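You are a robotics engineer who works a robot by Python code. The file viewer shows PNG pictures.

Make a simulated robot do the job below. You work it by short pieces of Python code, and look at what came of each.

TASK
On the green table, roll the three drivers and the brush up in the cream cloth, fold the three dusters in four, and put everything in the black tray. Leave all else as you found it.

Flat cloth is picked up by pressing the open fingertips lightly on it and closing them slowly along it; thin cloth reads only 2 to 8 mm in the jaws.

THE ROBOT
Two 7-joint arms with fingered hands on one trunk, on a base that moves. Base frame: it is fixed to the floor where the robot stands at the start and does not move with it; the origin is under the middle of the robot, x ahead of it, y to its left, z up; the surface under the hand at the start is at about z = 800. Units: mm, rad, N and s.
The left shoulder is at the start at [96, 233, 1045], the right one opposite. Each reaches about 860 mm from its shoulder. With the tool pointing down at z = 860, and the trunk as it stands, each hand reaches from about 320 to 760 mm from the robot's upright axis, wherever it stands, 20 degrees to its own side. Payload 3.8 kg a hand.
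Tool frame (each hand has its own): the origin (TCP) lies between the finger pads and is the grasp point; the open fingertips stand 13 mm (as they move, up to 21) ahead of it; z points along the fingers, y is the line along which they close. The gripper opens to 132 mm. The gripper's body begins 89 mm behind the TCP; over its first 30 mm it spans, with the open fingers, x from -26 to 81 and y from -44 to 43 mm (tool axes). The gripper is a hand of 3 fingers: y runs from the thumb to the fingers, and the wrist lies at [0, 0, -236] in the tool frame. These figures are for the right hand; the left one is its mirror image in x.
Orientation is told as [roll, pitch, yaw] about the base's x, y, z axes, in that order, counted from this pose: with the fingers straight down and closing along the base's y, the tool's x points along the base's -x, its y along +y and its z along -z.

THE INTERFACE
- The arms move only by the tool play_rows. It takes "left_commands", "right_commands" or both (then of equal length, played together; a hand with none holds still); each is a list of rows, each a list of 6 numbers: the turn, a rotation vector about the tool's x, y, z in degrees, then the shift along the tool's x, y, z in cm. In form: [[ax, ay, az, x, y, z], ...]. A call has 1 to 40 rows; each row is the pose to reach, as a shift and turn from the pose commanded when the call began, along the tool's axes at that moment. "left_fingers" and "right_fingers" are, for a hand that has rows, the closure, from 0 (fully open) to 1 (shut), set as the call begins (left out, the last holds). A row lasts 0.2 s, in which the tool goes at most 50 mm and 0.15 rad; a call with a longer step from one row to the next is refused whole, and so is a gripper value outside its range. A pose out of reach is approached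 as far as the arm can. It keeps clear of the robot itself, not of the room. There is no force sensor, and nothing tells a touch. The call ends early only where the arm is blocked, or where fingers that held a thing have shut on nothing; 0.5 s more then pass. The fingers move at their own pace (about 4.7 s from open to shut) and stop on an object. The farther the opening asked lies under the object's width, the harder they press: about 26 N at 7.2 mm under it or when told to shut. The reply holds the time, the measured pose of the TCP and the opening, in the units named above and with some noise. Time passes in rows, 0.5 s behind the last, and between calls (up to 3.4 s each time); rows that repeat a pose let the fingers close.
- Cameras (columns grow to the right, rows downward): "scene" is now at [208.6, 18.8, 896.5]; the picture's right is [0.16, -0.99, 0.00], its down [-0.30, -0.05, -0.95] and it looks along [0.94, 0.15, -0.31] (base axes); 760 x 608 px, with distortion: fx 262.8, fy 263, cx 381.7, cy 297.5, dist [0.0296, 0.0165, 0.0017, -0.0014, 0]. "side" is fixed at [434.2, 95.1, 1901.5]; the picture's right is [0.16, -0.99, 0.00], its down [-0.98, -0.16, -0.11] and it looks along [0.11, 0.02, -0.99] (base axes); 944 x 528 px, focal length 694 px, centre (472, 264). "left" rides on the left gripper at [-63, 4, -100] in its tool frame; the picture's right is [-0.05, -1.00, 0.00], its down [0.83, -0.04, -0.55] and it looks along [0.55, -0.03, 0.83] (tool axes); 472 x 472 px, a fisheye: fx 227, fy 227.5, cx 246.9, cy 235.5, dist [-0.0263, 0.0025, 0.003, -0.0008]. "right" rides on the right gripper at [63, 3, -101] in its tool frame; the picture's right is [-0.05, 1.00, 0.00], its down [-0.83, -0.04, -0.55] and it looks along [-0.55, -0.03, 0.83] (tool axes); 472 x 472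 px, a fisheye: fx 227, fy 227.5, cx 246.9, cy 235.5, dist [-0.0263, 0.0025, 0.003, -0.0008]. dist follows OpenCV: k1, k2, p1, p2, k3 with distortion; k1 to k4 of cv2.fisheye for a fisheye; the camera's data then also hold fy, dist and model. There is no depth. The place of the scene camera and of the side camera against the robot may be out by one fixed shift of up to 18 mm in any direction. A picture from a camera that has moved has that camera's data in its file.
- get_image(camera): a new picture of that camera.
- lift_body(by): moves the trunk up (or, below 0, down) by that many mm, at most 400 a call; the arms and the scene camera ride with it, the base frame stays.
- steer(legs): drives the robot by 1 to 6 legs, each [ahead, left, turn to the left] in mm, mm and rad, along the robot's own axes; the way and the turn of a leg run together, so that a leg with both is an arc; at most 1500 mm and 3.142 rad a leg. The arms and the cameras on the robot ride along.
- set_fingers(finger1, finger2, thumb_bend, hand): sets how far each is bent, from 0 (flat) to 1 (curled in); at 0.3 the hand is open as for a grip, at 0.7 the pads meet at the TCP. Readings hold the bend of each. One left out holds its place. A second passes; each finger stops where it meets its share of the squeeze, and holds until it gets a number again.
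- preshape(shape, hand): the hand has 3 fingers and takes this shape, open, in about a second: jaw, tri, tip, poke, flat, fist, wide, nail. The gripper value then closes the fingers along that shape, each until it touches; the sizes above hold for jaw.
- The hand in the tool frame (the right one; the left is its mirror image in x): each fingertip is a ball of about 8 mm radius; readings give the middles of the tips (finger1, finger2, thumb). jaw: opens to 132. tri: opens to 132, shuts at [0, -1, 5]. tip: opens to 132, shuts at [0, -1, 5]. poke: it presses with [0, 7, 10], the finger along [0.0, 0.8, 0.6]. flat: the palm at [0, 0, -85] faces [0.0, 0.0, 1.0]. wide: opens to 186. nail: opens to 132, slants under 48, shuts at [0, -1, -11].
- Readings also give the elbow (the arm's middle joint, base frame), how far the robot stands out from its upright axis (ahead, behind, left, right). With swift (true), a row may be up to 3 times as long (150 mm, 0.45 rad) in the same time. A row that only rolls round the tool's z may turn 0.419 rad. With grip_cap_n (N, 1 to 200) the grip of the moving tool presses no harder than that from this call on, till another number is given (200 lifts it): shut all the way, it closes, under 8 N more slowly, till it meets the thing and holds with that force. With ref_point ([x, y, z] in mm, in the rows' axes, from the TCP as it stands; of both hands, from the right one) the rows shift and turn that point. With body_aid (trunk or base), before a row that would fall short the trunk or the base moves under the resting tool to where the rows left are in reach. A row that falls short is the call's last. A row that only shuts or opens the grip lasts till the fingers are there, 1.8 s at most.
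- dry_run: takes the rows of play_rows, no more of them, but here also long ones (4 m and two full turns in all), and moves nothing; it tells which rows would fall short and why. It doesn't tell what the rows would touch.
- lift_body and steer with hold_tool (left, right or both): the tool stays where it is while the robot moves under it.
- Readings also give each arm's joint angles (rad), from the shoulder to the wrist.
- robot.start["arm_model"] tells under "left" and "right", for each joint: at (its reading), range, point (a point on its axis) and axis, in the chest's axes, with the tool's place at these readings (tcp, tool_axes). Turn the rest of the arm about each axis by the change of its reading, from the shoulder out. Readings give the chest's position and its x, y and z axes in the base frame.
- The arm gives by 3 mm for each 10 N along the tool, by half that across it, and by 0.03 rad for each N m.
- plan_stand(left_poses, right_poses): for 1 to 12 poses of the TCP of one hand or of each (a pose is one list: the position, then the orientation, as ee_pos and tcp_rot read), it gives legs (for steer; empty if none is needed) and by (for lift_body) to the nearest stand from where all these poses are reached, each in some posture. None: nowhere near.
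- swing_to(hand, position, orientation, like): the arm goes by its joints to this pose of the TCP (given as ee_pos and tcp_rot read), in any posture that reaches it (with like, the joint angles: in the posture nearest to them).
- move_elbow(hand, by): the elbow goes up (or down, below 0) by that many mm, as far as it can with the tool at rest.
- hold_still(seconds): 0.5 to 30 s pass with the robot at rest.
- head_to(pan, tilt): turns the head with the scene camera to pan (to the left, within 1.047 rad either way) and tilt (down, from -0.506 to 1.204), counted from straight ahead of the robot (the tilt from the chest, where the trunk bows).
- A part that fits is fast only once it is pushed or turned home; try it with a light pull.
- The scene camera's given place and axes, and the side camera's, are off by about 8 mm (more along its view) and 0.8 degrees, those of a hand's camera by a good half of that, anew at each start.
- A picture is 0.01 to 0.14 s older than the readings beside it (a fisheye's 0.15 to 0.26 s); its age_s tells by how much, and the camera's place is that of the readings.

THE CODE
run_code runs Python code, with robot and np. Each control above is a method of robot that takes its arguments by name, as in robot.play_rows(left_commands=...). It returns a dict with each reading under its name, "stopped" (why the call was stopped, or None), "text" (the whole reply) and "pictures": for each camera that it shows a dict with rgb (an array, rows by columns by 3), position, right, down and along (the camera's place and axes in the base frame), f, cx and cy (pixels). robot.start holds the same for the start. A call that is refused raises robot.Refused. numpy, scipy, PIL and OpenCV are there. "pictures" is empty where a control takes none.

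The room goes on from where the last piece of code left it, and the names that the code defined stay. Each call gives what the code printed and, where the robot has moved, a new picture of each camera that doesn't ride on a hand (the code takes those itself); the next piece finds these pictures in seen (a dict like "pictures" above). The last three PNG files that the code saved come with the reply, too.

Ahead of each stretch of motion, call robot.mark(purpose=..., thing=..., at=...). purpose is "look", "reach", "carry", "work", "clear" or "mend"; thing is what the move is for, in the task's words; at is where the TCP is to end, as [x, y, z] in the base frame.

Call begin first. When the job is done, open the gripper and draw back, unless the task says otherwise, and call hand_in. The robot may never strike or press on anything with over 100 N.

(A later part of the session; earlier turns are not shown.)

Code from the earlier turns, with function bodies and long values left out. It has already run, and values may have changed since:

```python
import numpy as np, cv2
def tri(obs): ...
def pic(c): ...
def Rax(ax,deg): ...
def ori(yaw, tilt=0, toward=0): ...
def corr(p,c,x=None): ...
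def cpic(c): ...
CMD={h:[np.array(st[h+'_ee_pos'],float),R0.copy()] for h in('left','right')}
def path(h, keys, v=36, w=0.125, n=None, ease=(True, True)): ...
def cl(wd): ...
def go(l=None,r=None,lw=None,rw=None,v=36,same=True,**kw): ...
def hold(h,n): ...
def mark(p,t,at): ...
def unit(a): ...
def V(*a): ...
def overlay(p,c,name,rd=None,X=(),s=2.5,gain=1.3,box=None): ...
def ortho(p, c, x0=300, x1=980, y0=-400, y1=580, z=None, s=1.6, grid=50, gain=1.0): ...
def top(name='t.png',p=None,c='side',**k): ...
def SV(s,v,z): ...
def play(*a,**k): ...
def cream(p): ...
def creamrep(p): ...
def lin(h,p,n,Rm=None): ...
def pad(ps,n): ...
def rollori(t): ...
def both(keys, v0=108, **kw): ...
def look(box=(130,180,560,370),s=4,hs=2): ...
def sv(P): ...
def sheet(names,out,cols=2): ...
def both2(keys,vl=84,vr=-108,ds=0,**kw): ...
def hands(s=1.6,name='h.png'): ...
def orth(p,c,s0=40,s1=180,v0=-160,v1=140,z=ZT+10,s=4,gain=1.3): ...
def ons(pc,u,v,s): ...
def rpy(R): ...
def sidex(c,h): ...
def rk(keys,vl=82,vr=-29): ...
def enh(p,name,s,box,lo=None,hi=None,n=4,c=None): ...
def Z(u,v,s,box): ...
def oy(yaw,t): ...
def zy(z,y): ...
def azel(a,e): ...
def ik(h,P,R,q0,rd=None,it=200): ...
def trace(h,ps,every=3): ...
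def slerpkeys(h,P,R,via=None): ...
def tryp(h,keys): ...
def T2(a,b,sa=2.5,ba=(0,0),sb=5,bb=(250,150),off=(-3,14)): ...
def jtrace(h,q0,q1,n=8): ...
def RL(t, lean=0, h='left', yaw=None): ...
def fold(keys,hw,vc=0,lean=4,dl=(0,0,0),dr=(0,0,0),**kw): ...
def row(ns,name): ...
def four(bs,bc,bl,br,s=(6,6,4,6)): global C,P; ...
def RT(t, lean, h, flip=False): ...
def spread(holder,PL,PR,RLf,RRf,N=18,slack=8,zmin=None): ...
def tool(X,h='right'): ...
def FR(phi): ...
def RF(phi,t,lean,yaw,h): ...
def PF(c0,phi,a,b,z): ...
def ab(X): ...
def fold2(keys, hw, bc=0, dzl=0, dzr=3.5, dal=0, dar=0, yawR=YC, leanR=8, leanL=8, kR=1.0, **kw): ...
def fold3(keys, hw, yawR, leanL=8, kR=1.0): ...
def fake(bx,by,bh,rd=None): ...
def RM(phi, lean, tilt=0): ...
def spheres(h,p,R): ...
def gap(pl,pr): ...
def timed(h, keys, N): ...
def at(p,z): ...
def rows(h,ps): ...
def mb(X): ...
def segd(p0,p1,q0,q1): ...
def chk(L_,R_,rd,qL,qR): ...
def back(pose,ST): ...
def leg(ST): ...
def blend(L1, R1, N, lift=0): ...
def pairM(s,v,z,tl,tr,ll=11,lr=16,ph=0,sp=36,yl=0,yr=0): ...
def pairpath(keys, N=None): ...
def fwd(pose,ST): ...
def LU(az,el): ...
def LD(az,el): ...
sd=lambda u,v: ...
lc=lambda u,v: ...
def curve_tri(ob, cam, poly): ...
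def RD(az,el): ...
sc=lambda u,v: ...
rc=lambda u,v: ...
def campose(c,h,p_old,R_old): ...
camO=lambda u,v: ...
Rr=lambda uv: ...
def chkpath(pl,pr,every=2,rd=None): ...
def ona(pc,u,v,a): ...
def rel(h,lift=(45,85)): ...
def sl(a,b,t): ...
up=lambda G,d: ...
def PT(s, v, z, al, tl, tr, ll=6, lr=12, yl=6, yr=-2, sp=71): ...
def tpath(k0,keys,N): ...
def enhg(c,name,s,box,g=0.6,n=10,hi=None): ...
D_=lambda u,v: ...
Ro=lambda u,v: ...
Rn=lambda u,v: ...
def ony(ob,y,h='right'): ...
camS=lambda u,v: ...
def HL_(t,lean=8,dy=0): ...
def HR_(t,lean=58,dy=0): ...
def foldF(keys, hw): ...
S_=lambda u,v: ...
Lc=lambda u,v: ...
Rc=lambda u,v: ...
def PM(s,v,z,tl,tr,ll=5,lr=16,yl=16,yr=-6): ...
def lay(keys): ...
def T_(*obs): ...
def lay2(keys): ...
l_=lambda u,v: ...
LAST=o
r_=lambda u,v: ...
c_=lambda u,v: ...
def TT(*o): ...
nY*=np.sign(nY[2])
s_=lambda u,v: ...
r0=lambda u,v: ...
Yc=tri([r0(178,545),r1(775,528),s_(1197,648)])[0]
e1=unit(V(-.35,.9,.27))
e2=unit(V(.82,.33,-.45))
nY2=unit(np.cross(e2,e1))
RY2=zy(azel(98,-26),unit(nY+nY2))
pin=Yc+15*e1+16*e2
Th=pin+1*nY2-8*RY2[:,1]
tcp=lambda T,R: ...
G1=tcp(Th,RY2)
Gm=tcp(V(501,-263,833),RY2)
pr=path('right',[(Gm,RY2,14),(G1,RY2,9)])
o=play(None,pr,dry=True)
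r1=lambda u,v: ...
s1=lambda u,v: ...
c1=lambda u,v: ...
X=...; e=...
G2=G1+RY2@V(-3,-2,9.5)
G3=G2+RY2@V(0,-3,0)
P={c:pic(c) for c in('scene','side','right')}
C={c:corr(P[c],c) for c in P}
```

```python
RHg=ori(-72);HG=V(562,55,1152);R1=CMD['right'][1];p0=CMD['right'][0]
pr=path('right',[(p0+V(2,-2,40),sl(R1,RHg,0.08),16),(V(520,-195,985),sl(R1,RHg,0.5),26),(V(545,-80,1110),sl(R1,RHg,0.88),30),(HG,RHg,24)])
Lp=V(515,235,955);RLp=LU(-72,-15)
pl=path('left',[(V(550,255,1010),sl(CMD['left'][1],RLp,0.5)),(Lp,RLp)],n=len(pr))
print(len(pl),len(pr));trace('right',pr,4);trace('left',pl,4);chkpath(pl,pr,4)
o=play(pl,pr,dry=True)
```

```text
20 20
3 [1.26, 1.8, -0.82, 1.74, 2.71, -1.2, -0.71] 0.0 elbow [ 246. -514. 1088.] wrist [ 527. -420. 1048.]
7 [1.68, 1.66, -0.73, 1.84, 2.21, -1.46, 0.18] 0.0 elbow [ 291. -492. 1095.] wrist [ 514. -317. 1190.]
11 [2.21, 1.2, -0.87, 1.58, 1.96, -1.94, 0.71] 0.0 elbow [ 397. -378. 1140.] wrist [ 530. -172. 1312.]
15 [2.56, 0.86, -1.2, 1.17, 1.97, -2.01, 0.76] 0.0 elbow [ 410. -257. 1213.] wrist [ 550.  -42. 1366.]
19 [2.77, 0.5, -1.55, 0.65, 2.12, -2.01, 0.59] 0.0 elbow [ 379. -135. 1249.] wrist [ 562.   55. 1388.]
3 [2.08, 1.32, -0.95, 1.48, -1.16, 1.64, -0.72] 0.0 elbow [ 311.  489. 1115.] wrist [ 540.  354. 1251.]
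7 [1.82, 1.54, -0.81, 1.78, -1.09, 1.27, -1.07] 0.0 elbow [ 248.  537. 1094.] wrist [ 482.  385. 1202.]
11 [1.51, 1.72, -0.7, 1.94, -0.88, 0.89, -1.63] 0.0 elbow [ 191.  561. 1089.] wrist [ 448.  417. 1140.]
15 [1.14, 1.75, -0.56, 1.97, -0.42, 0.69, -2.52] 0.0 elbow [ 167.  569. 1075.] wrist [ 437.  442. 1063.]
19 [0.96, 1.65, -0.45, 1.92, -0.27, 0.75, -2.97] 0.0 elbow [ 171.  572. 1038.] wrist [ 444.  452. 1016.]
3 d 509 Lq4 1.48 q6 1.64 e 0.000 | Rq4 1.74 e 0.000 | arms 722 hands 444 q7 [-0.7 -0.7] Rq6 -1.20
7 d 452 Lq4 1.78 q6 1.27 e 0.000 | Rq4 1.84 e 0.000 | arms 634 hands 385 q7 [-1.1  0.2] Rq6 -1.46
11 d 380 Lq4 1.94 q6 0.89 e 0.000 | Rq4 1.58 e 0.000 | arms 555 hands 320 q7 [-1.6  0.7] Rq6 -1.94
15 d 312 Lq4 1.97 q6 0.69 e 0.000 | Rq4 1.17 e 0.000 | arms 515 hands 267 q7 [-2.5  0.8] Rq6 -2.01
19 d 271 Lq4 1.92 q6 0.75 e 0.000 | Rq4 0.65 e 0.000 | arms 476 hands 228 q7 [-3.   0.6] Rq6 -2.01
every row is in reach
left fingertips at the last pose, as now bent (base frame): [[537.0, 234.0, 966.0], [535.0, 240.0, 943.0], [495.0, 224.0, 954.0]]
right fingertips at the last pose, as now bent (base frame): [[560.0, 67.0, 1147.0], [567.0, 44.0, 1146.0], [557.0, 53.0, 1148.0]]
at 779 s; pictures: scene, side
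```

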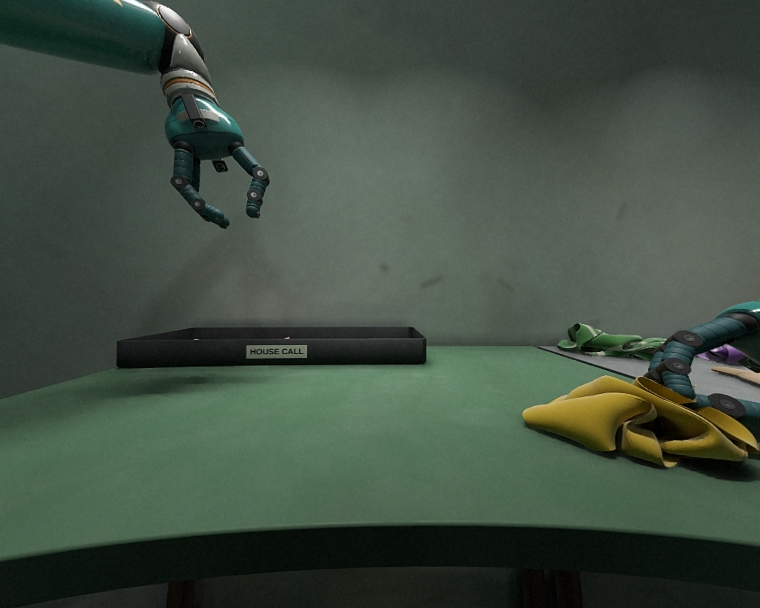

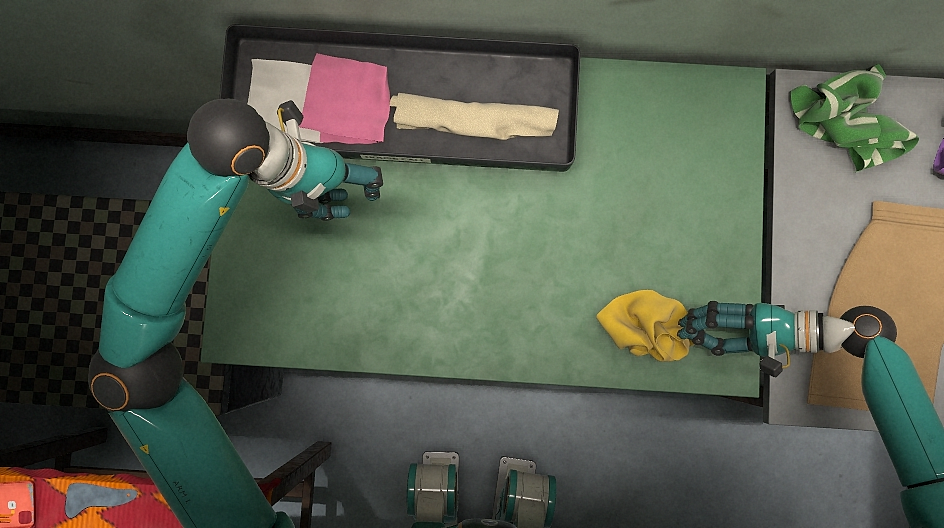

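```python
mark('work','yellow duster',HG)
play(pl,pr)
P={c:pic(c) for c in('scene','side','left','right')};C={c:corr(P[c],c) for c in P}
enh(P['scene'],'a.png',4,(330,60,530,420),n=2,c='scene');enhg('left','b.png',3,(0,0,472,472),g=0.8,n=2,hi=220);enhg('right','c.png',4,(120,40,380,330),g=0.8,n=2,hi=220)
```

```text
left [514.8, 234.5, 955.7] err [-0.2 -0.5  0.7] [-0.2 -0.   0.1] w 26.6 tips [[-12.1, 21.1, 5.1], [12.0, 20.9, 4.8], [-0.1, -21.3, 3.7]] q [0.9, 1.62, -0.37, 1.92, -0.33, 0.76, -2.92]
right [561.4, 54.4, 1152.1] err [-0.6 -0.6  0.1] [ 0.  -0.   0.2] w 0.0 tips [[12.4, 2.0, 5.7], [-12.3, -1.8, 3.0], [-0.6, -5.2, 4.0]] q [2.76, 0.5, -1.53, 0.66, 2.11, -2.01, 0.59]
at 789 s; pictures: scene, side, a.png, b.png, c.png
```

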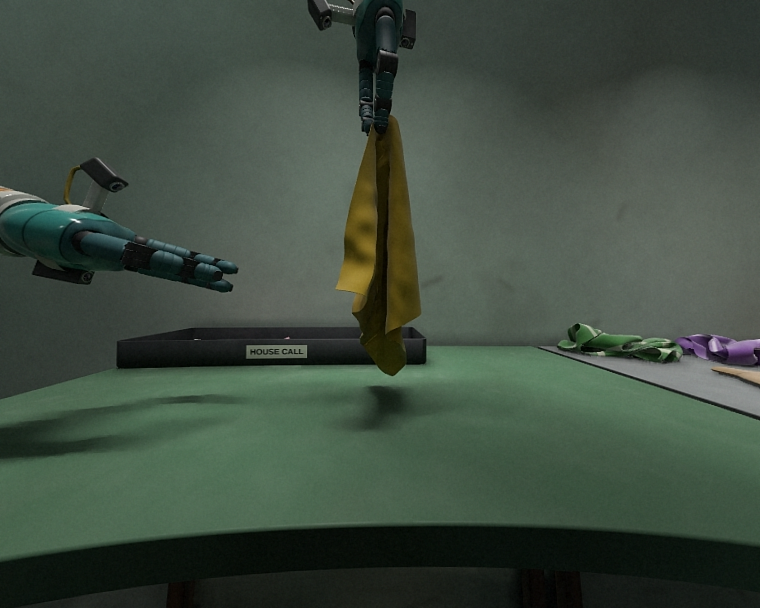

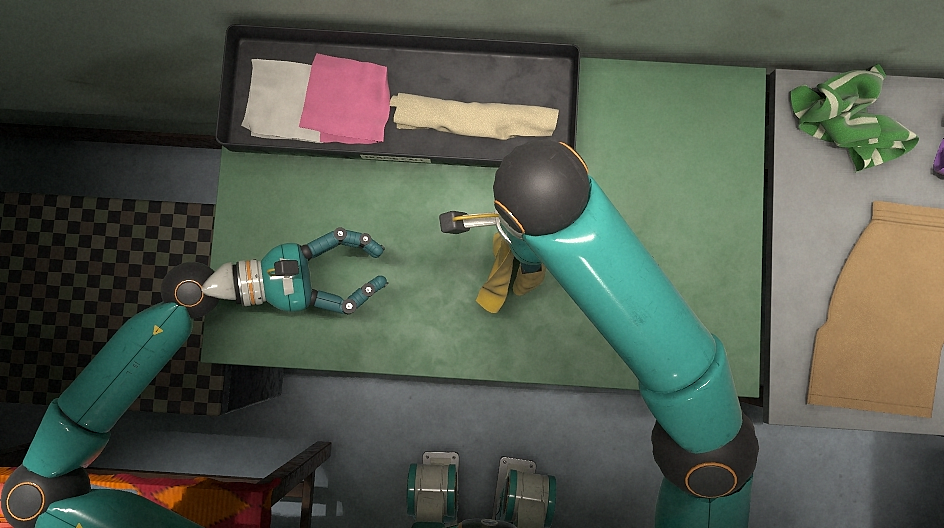

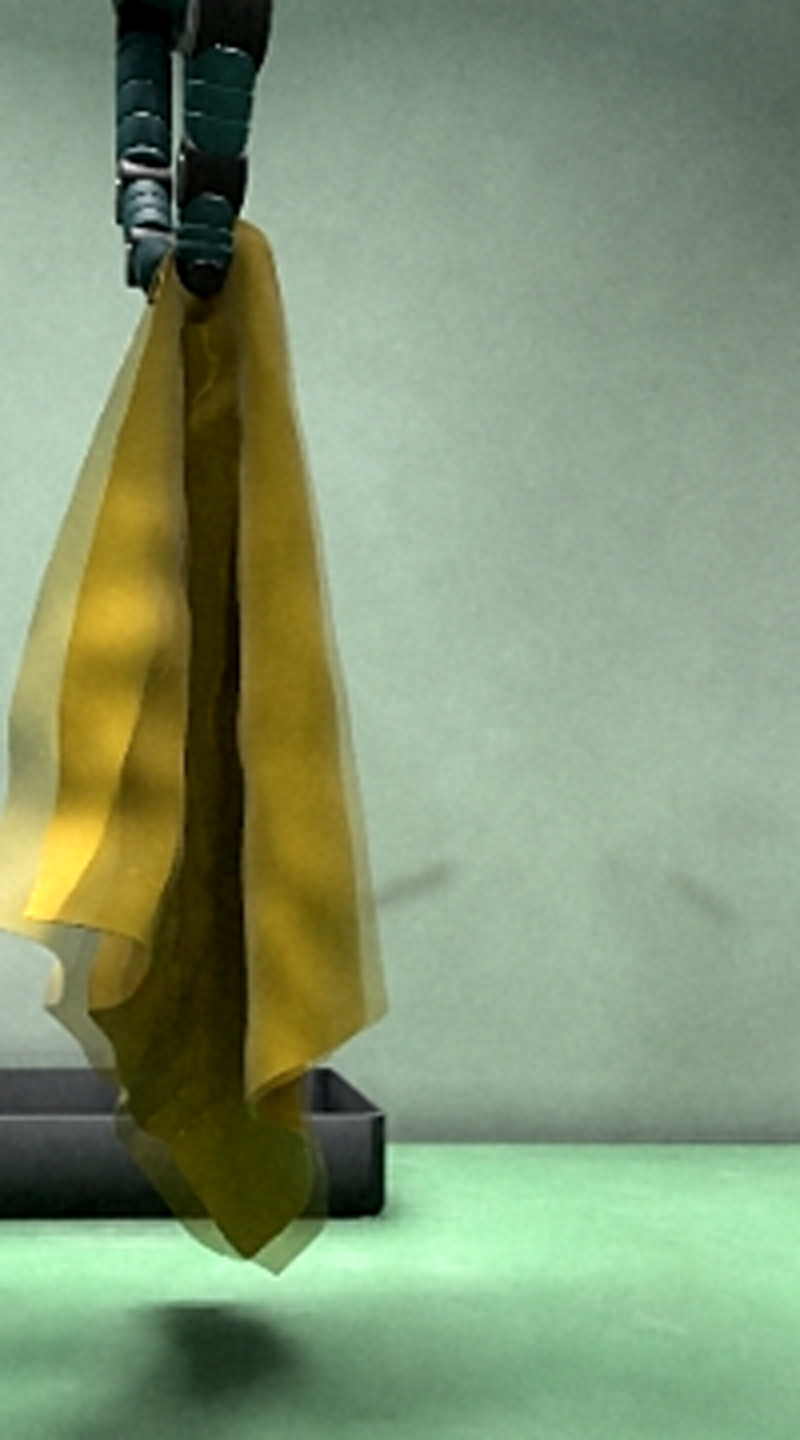

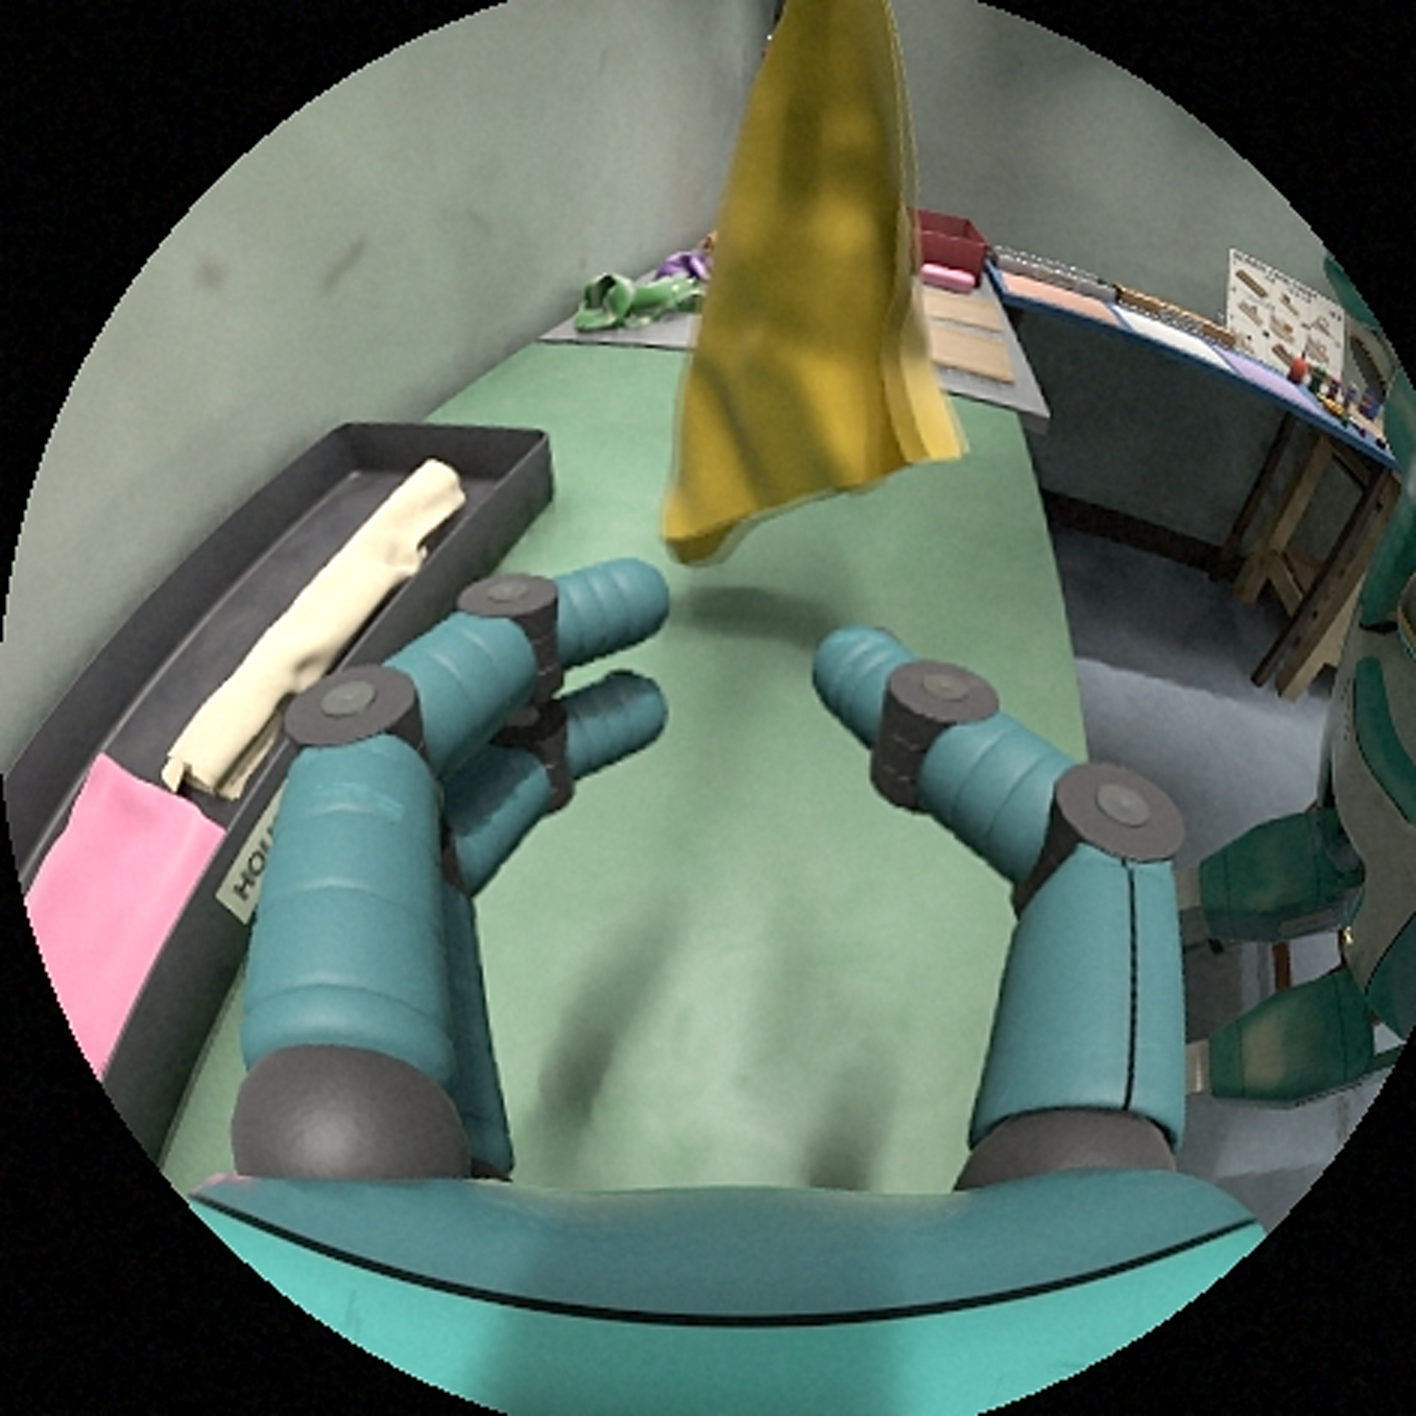

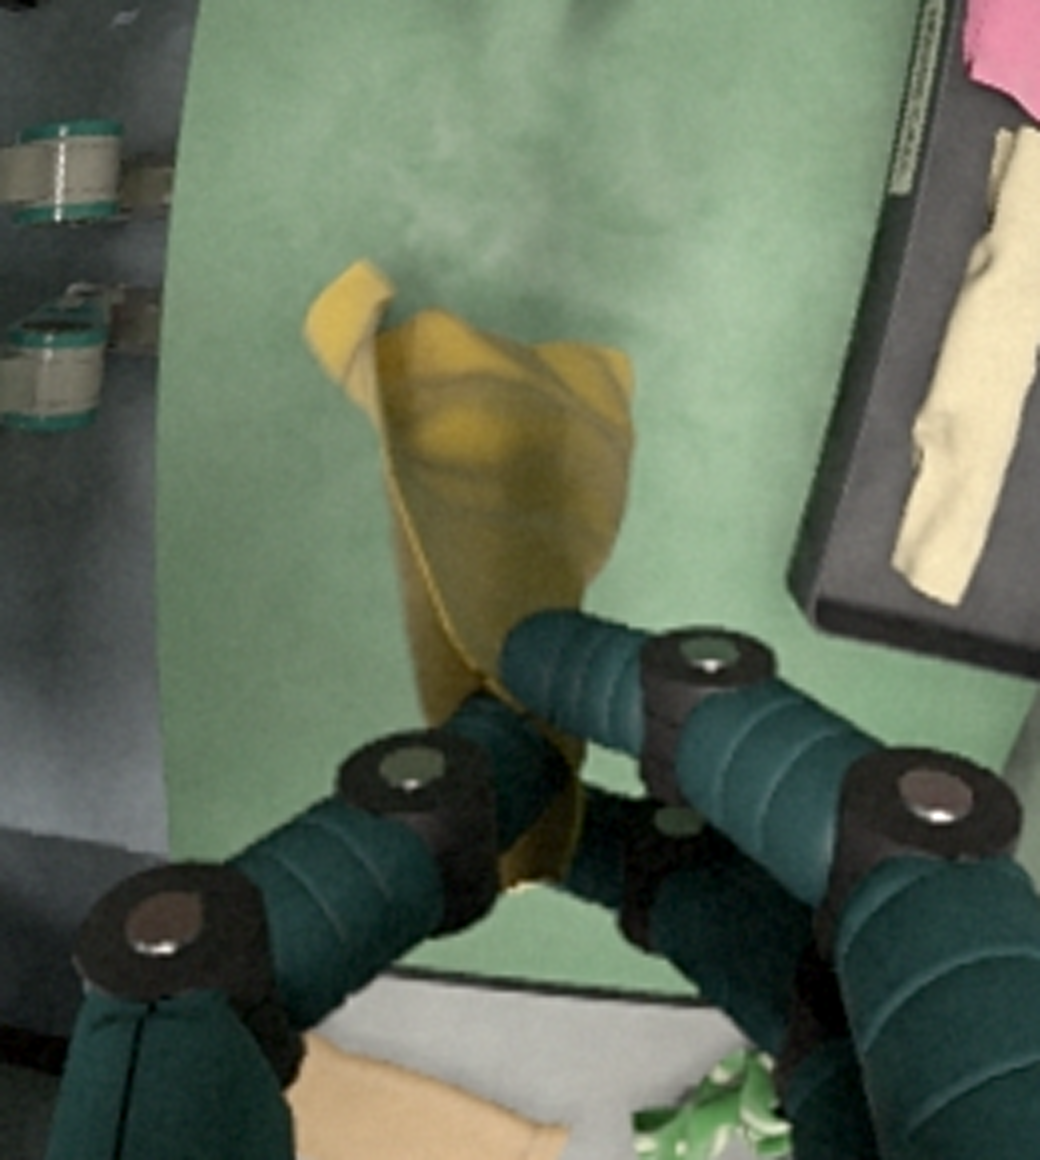

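```python
P={c:pic(c) for c in('scene','side','left','right')};C={c:corr(P[c],c) for c in P}
enh(P['scene'],'a.png',8,(320,200,440,390),n=2,c='scene')
enh(P['side'],'s.png',9,(460,215,560,325),n=2,c='side');enhg('left','l.png',7,(200,70,340,210),g=0.8,n=2,hi=220);enhg('right','c.png',10,(185,90,300,230),g=0.8,n=2,hi=220)
sheet(['s.png','l.png'],'b.png')
```

```text
at 792 s; pictures: a.png, c.png, b.png
```

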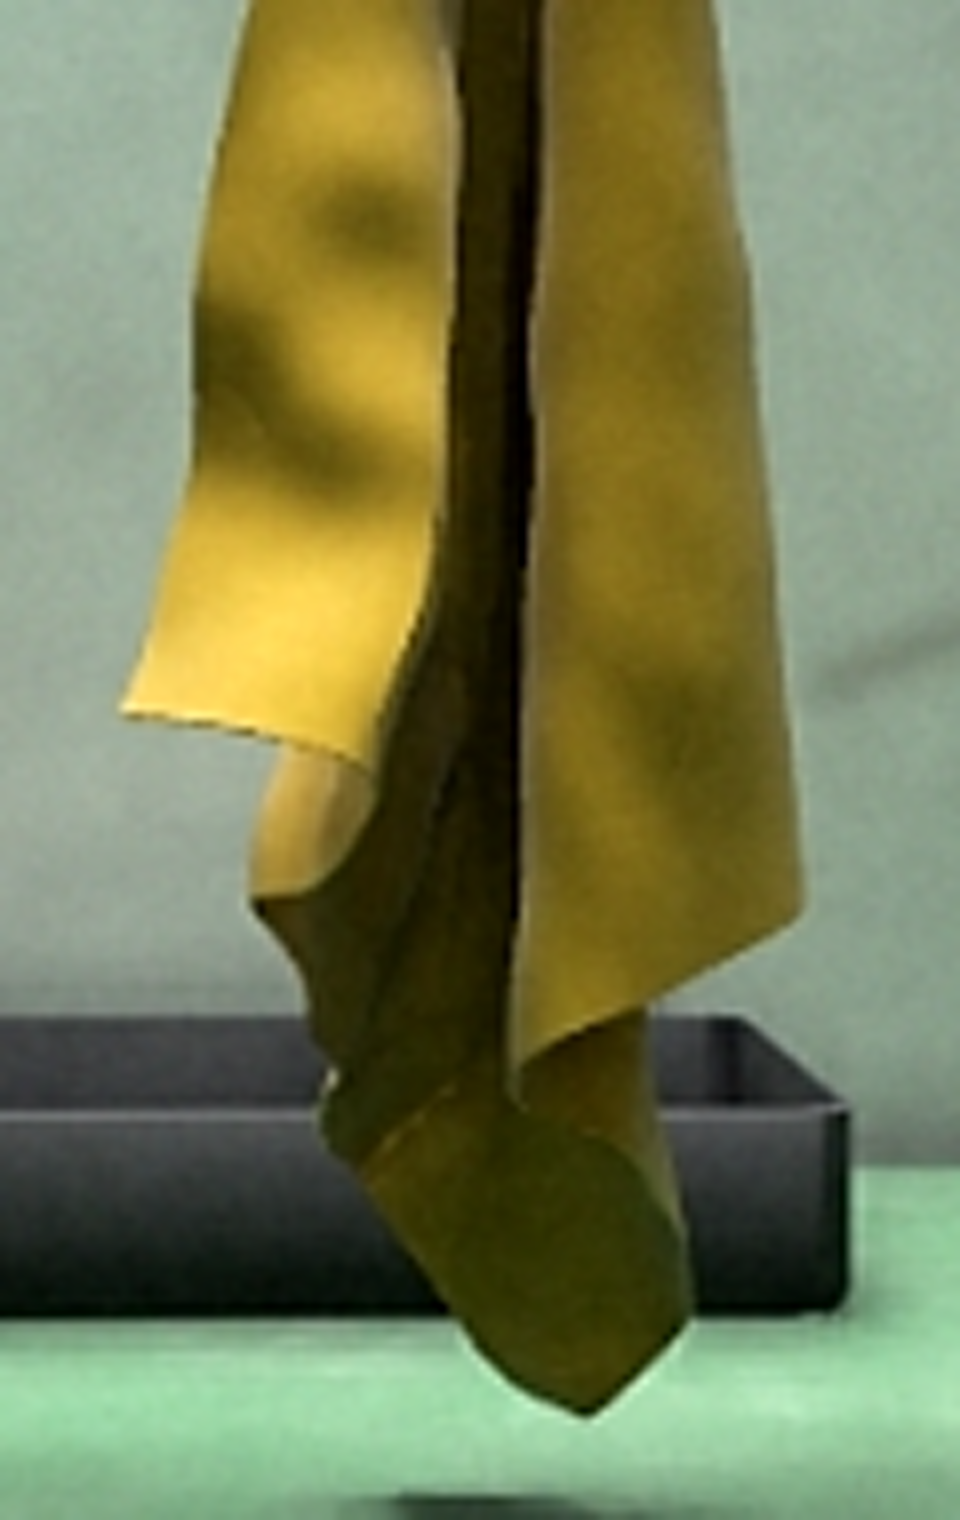

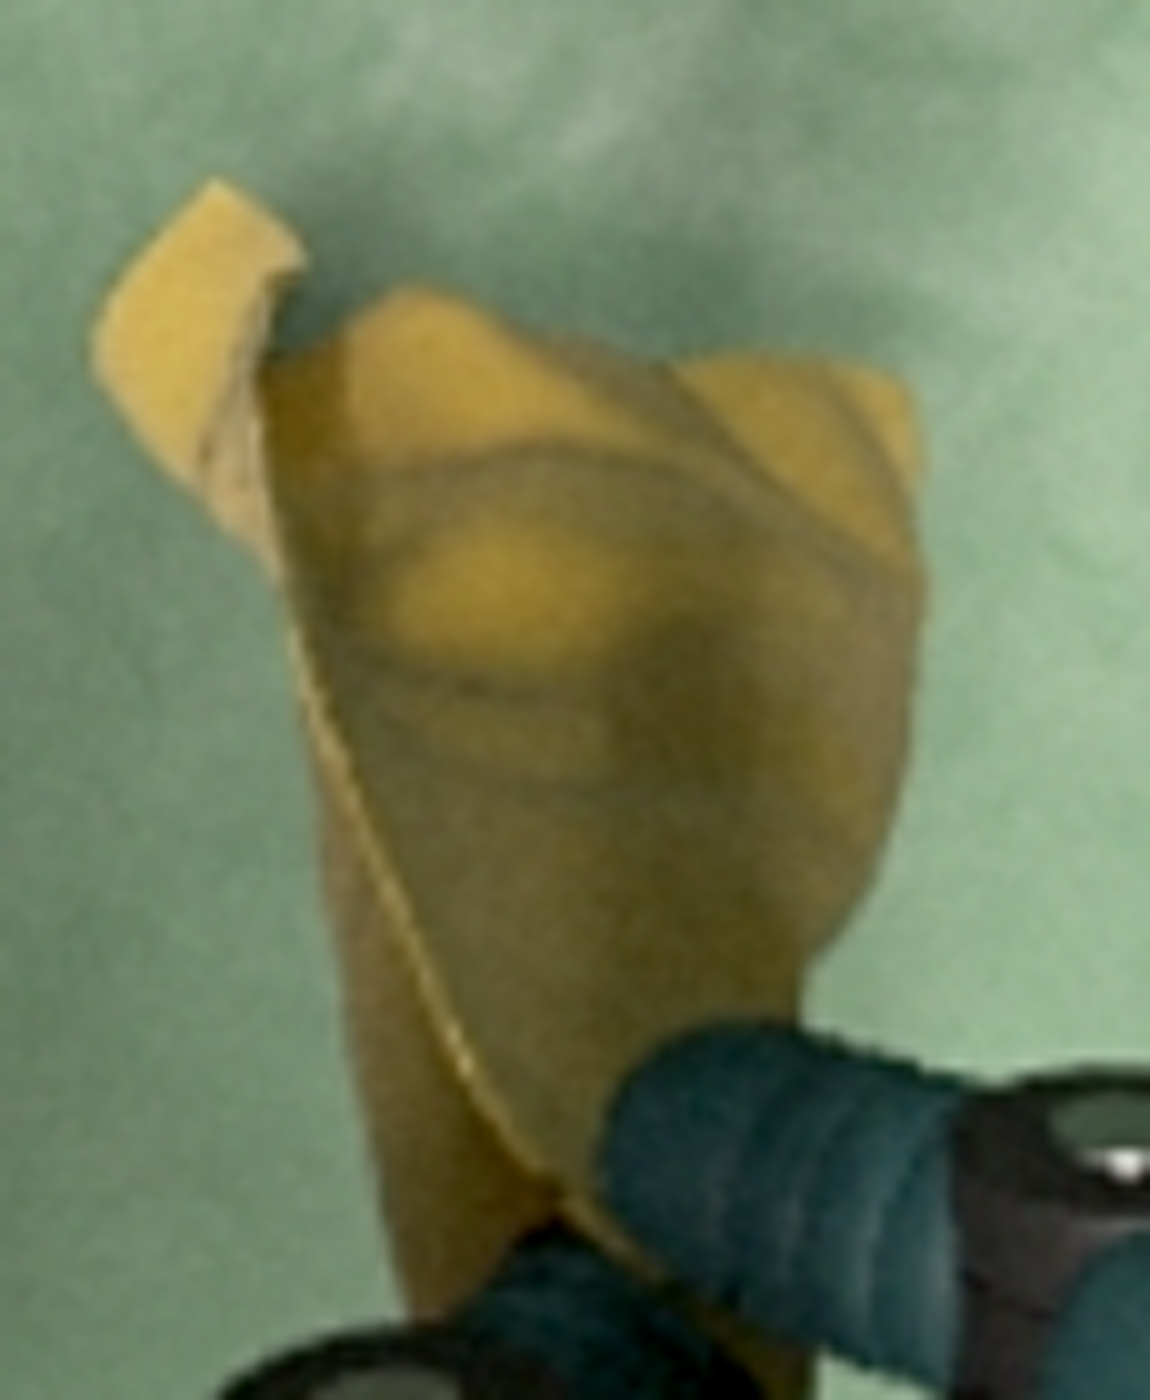

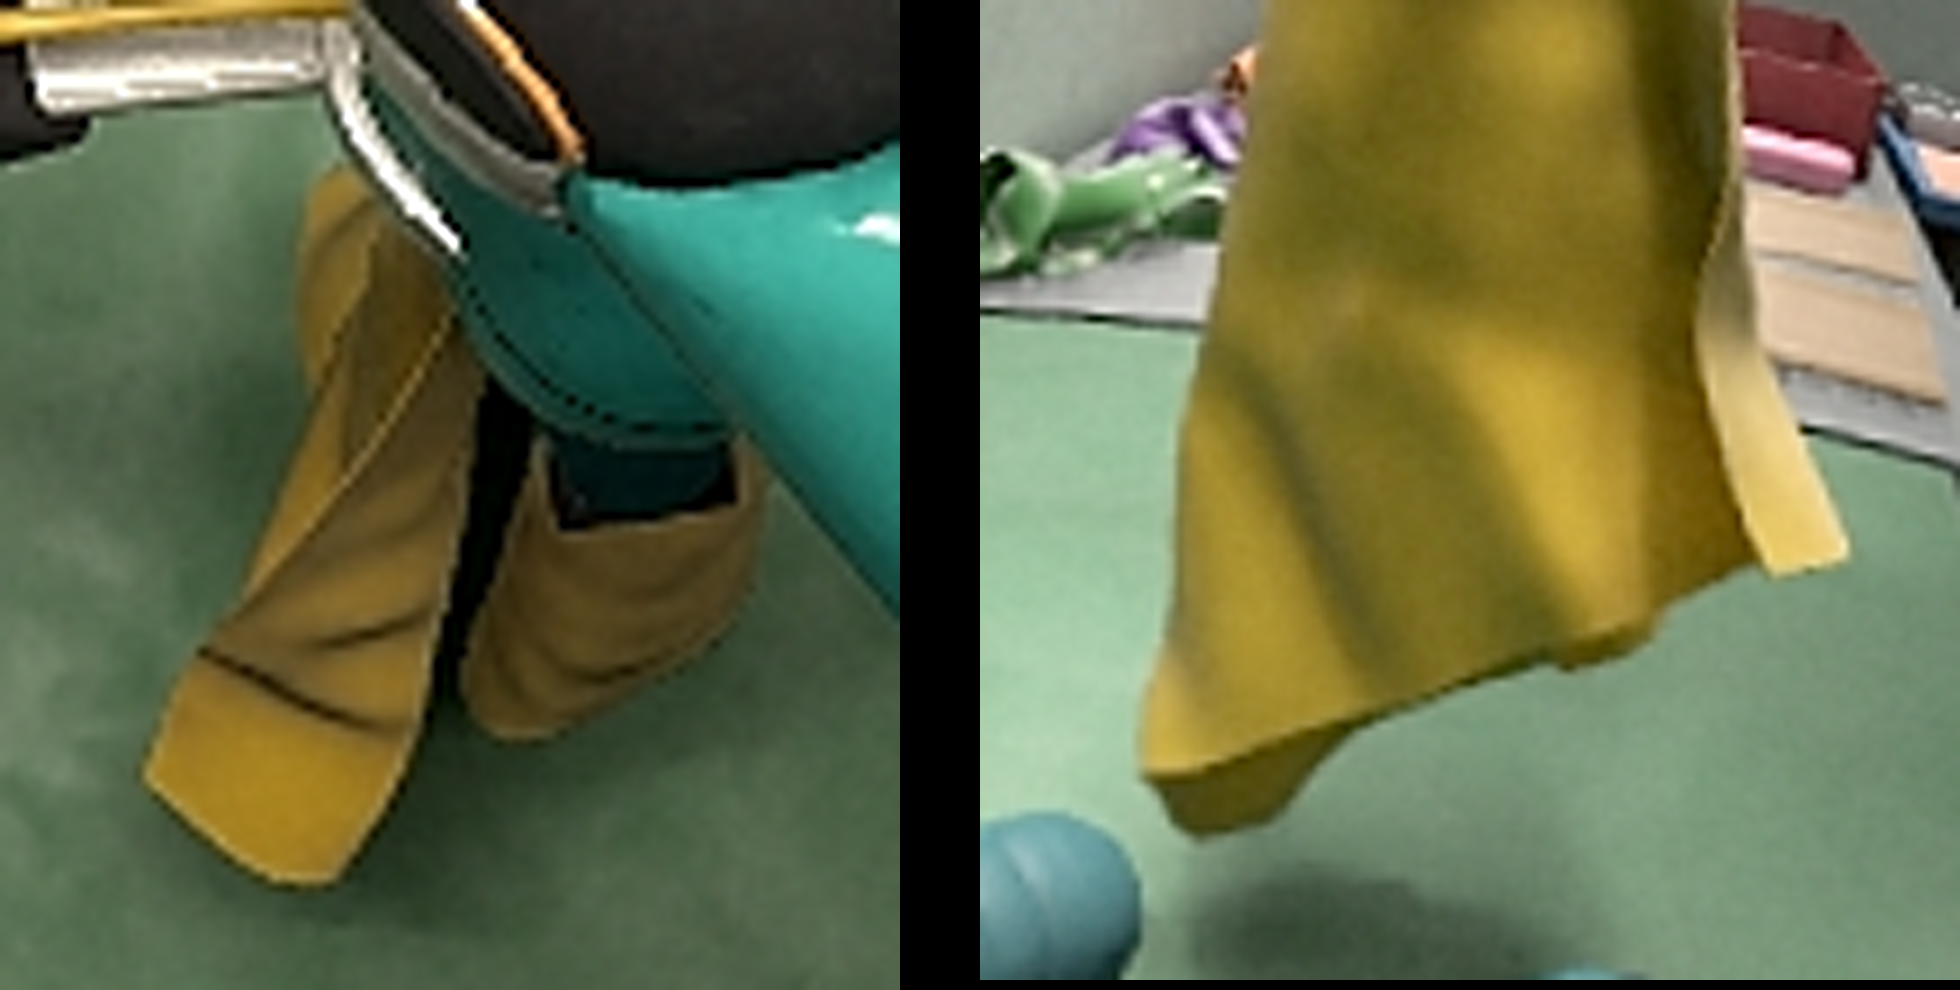

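```python
c_=lambda u,v:(C['scene'],320+u/8-.5,200+v/8-.5);s_=lambda u,v:(C['side'],460+u/9-.5,215+v/9-.5);l_=lambda u,v:(C['left'],200+(u-980)/7-.5,70+v/7-.5);r_=lambda u,v:(C['right'],185+u/10-.5,90+v/10-.5)
print('corner',TT(c_(122,712),s_(145,775),l_(1775,578),r_(215,178)))
print('corner',TT(c_(122,712),l_(1775,578)))
K=tri([c_(122,712),l_(1775,578),s_(145,775)])[0]
pb=[(145,775),(230,855),(280,882),(330,882),(400,780)]
for p in[(200,724),(280,738),(340,755),(375,780)]:
    X,e=curve_tri(c_(*p),s_,pb);print('bottom',X,e,(X-K).round(1))
pu=[(1775,578),(1745,520),(1715,420),(1697,330),(1715,240),(1735,150),(1730,0)]
for p in[(150,630),(180,520),(195,440),(192,320),(205,200)]:
    X,e=curve_tri(c_(*p),l_,pu);print('up',X,e,(X-K).round(1))
print(np.linalg.norm(K-CMD['right'][0]))
```

```text
corner (array([488.9,  94.4, 942.3]), array([3.9, 2.3, 2.6, 5.4]))
corner (array([490.1,  92.2, 941.6]), array([2.7, 2.7]))
bottom [481.3  79.2 942.3] 0.0 [ -9.  -13.3   0.7]
bottom [477.8  68.8 940.6] 0.1 [-12.5 -23.7  -1. ]
bottom [479.7  61.7 938.5] 0.1 [-10.6 -30.8  -3.1]
bottom [487.   58.3 935.5] 0.0 [ -3.3 -34.2  -6.1]
up [500.9  90.1 955.1] 0.1 [10.6 -2.4 13.5]
up [507.7  87.7 970.4] 0.1 [17.4 -4.8 28.8]
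up [508.7  85.8 981.5] 0.1 [18.4 -6.7 39.9]
up [508.2  86.1 997.6] 0.1 [17.9 -6.4 56. ]
up [ 510.4   84.8 1014.1] 0.1 [20.1 -7.7 72.5]
225.38278628000214
at 792 s; pictures: none, as the robot has not moved
```

```python
eb=unit(V(-.5,-.87,0));eu=unit(V(.6,-.14,.78));nK=unit(np.cross(eu,eb));print(nK)
pinK=K+15*eb+16*eu
for az,el,ro in[(-98,-10,28),(-98,0,28),(-105,-8,28),(-105,0,30),(-98,-10,18)]:
    z=azel(az,el);R=Rax(z,-ro)@LU(az,el)
    if R[2,1]>0: R=Rax(z,ro)@LU(az,el)
    G=pinK-5*z;q,e,pts=ik('left',G,R,LAST['left_joint angles'])
    print(az,el,ro,'y',R[:,1].round(2),'inplane %.0f mis %.0f'%(np.degrees(np.arctan2(z@np.cross(eb,nK)*np.sign(np.cross(eb,nK)[2]),z@eb)),np.degrees(np.arccos(abs(R[:,1]@nK)))),q.round(2),round(e,3),pts[3].round())
```

```text
[ 0.7 -0.4 -0.6]
-98 -10 28 y [ 0.9 -0.  -0.5] inplane 5 mis 25 [ 1.4  1.2 -0.8  1.8 -0.5  1.  -2.4] 0.0 [297. 504. 967.]
-98 0 28 y [ 0.9 -0.1 -0.5] inplane 14 mis 21 [ 1.3  1.1 -0.7  1.8 -0.4  1.  -2.5] 0.0 [290. 499. 932.]
-105 -8 28 y [ 0.9 -0.2 -0.5] inplane 3 mis 19 [ 1.4  1.1 -0.8  1.7 -0.5  1.1 -2.4] 0.0 [315. 485. 956.]
-105 0 30 y [ 0.8 -0.2 -0.5] inplane 9 mis 14 [ 1.4  1.1 -0.8  1.6 -0.3  1.1 -2.5] 0.0 [310. 481. 932.]
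-98 -10 18 y [ 0.9 -0.1 -0.3] inplane 5 mis 29 [ 1.4  1.2 -0.7  1.8 -0.5  1.  -2.5] 0.0 [297. 502. 961.]
at 792 s; pictures: none, as the robot has not moved
```

```python
def LUr(az,el,ro):
    z=azel(az,el);R=Rax(z,-ro)@LU(az,el)
    return R if R[2,1]*ro<=0 else Rax(z,ro)@LU(az,el)
RK=LUr(-102,-6,28);GK=pinK-5*RK[:,2];pre=GK-52*unit(RK[:,2]+0.5*eb)
pl=path('left',[(pre,RK,24)])
o=play(pl,None,dry=True)
if 'every row' in o['text']:
    mark('reach','yellow duster',GK)
    play(pl,None,lw=18)
    P={c:pic(c) for c in('scene','side','left','right')};C={c:corr(P[c],c) for c in P}
    overlay(P['left'],'left','a.png',LAST,[K,pinK],s=6,gain=1.4,box=(150,90,350,300))
    enh(P['scene'],'s.png',8,(280,230,400,340),n=2,c='scene');enh(P['side'],'l.png',8,(420,240,540,350),n=2,c='side');sheet(['s.png','l.png'],'b.png')
```

```text
every row is in reach
left fingertips at the last pose, as now bent (base frame): [[532.0, 121.0, 959.0], [521.0, 126.0, 938.0], [489.0, 130.0, 969.0]]
left [509.2, 130.5, 958.7] err [-0.3 -1.   0.3] [ 0.2  0.  -0.2] w 17.8 tips [[-12.6, 16.8, 4.7], [12.7, 15.7, 4.3], [-0.1, -17.9, 4.0]] q [1.35, 1.13, -0.65, 1.59, -0.44, 1.23, -2.45]
at 795 s; pictures: scene, side, a.png, b.png
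```

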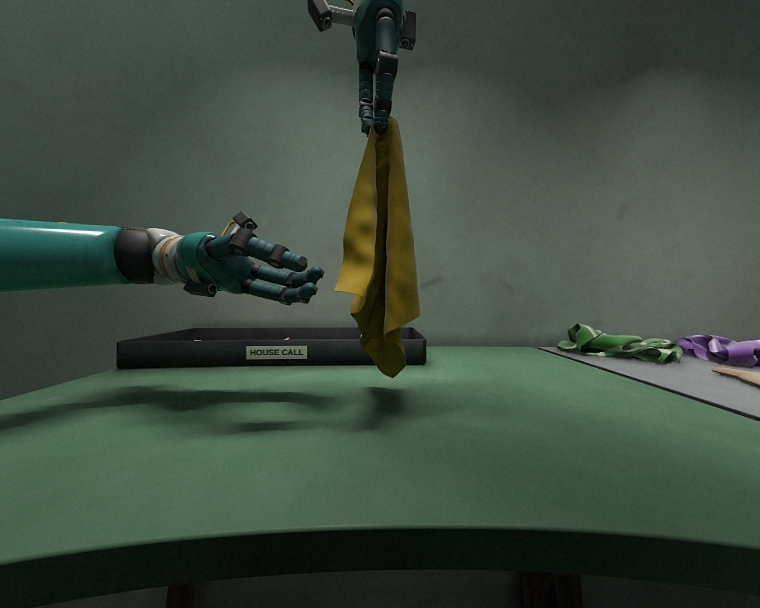

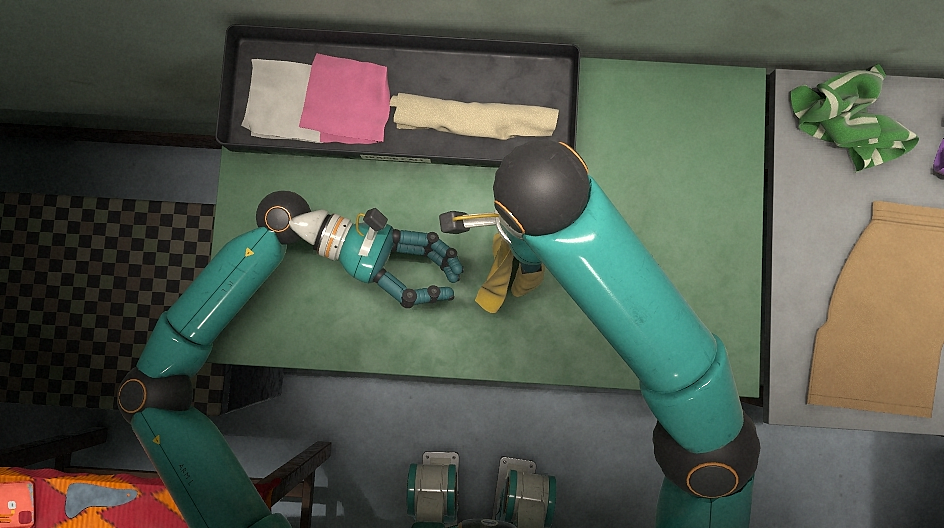

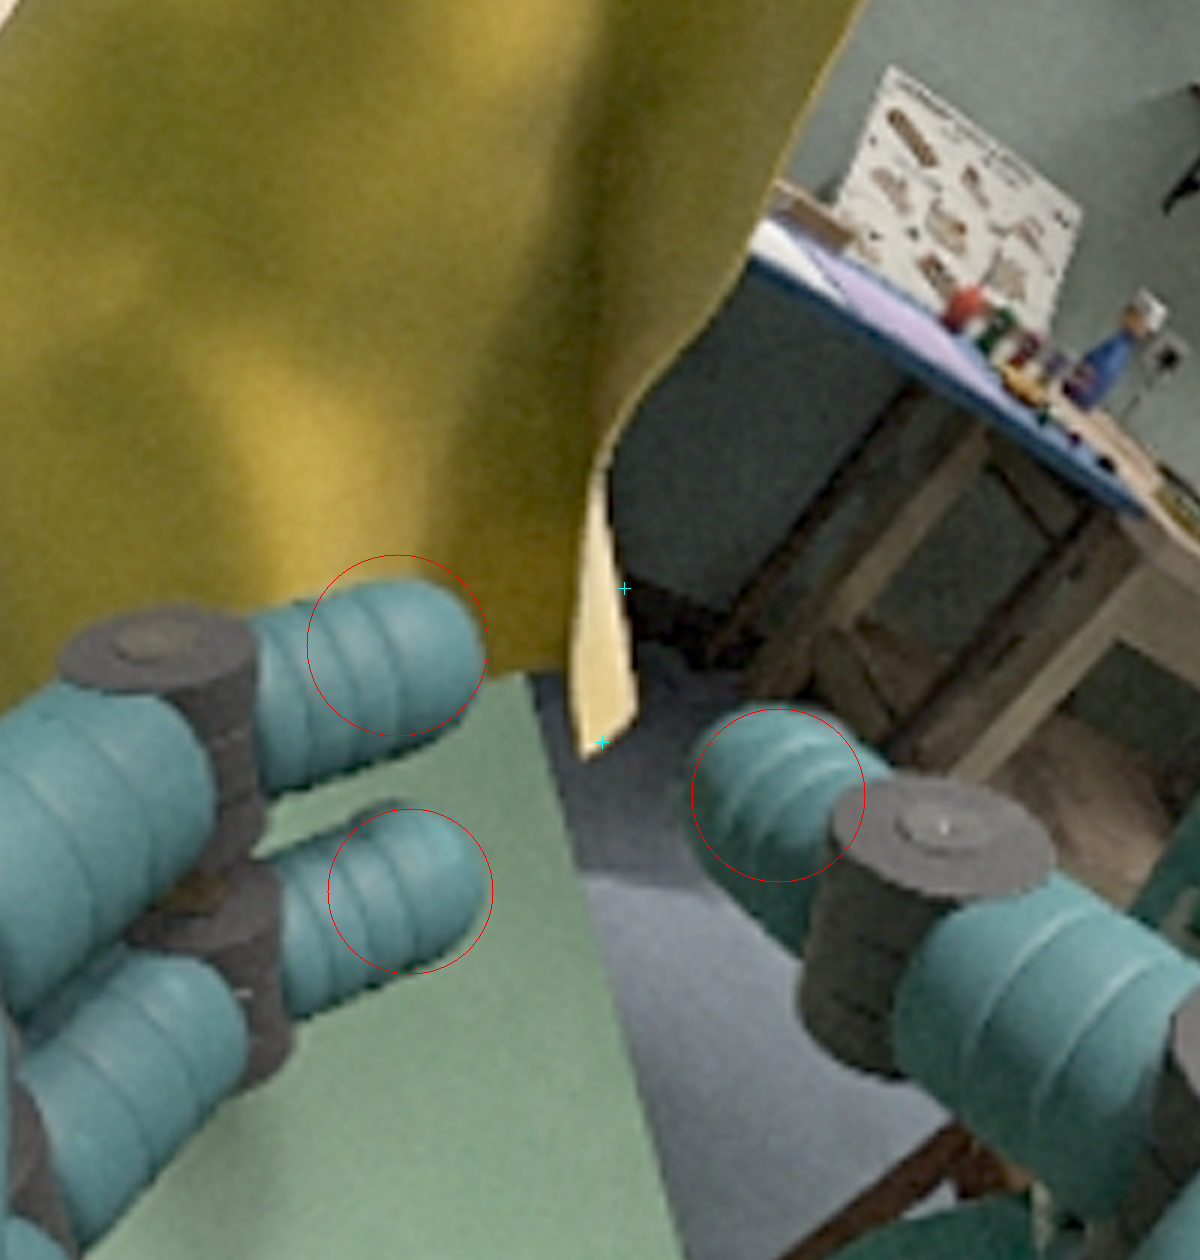

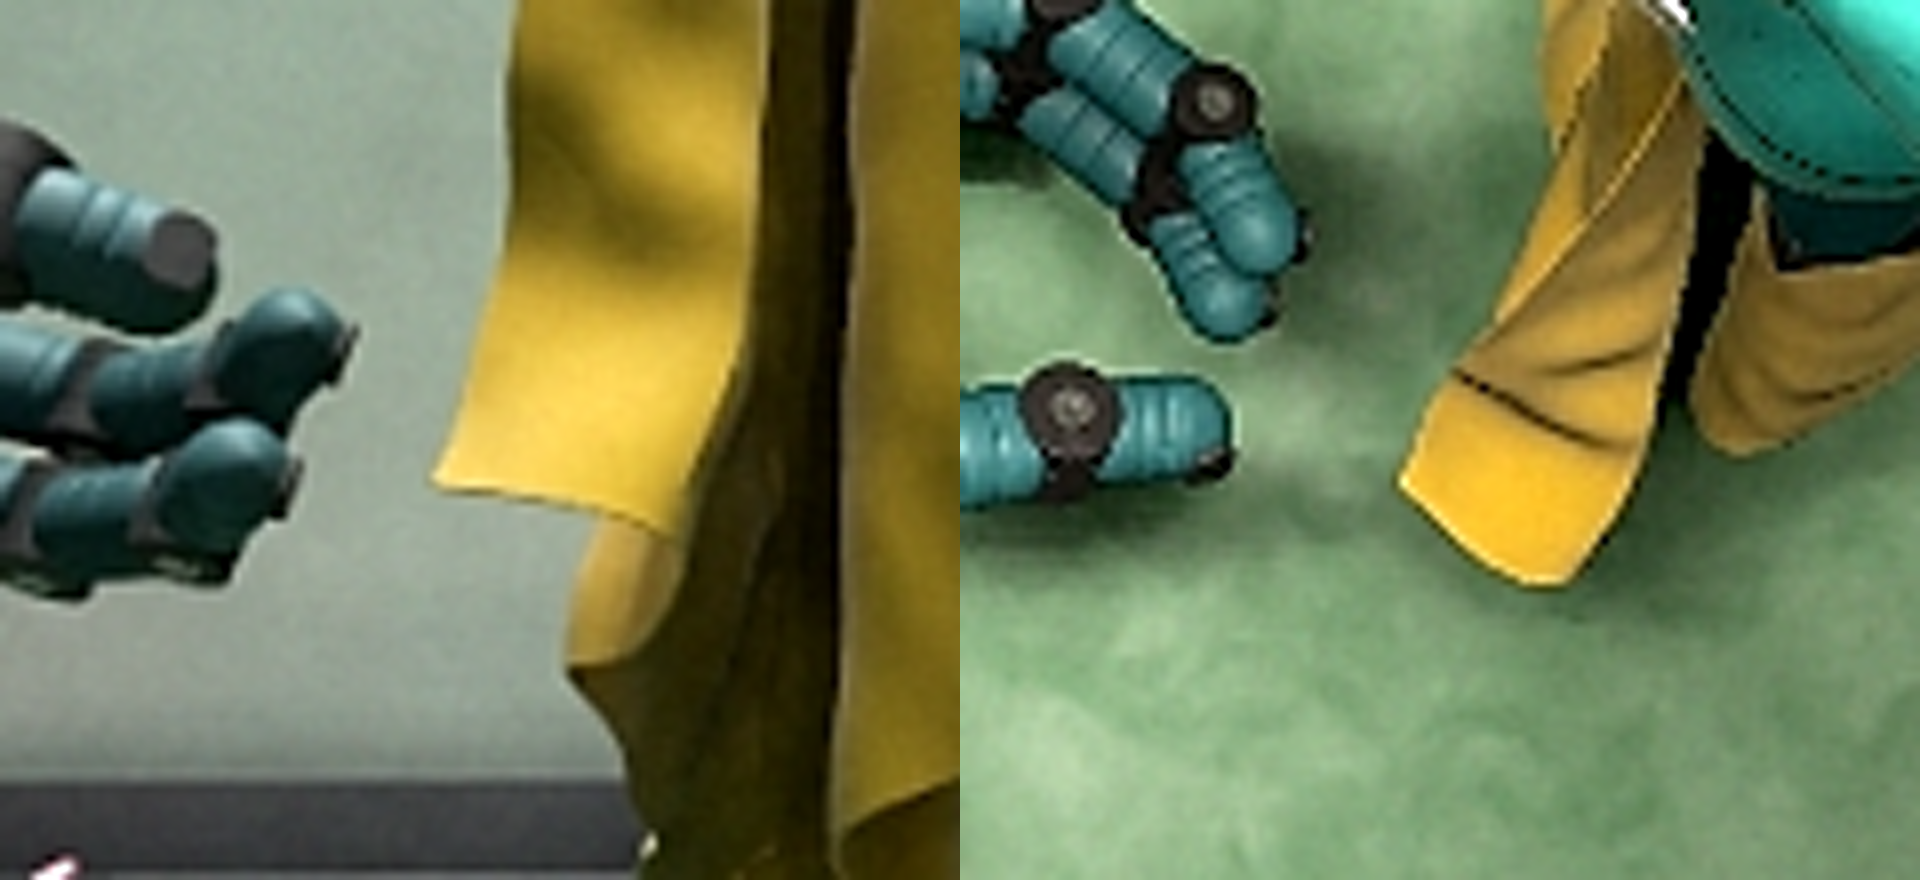

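```python
GK2=GK+RK@V(2,-1,0)
play(path('left',[(GK2,RK,12)]),None)
P={c:pic(c) for c in('scene','side','left','right')};C={c:corr(P[c],c) for c in P}
overlay(P['left'],'left','a.png',LAST,[],s=7,gain=1.4,box=(170,130,340,300))
enh(P['scene'],'s.png',10,(300,240,390,330),n=2,c='scene');enh(P['side'],'l.png',10,(440,245,530,335),n=2,c='side');sheet(['s.png','l.png'],'b.png')
```

```text
left [491.6, 82.1, 954.2] err [-0.2 -0.6  0.8] [ 0.2  0.  -0.2] w 18.0 tips [[-12.6, 16.8, 4.7], [12.7, 15.7, 4.3], [-0.1, -17.9, 4.0]] q [1.37, 1.1, -0.7, 1.72, -0.48, 1.07, -2.41]
at 796 s; pictures: scene, side, a.png, b.png
```

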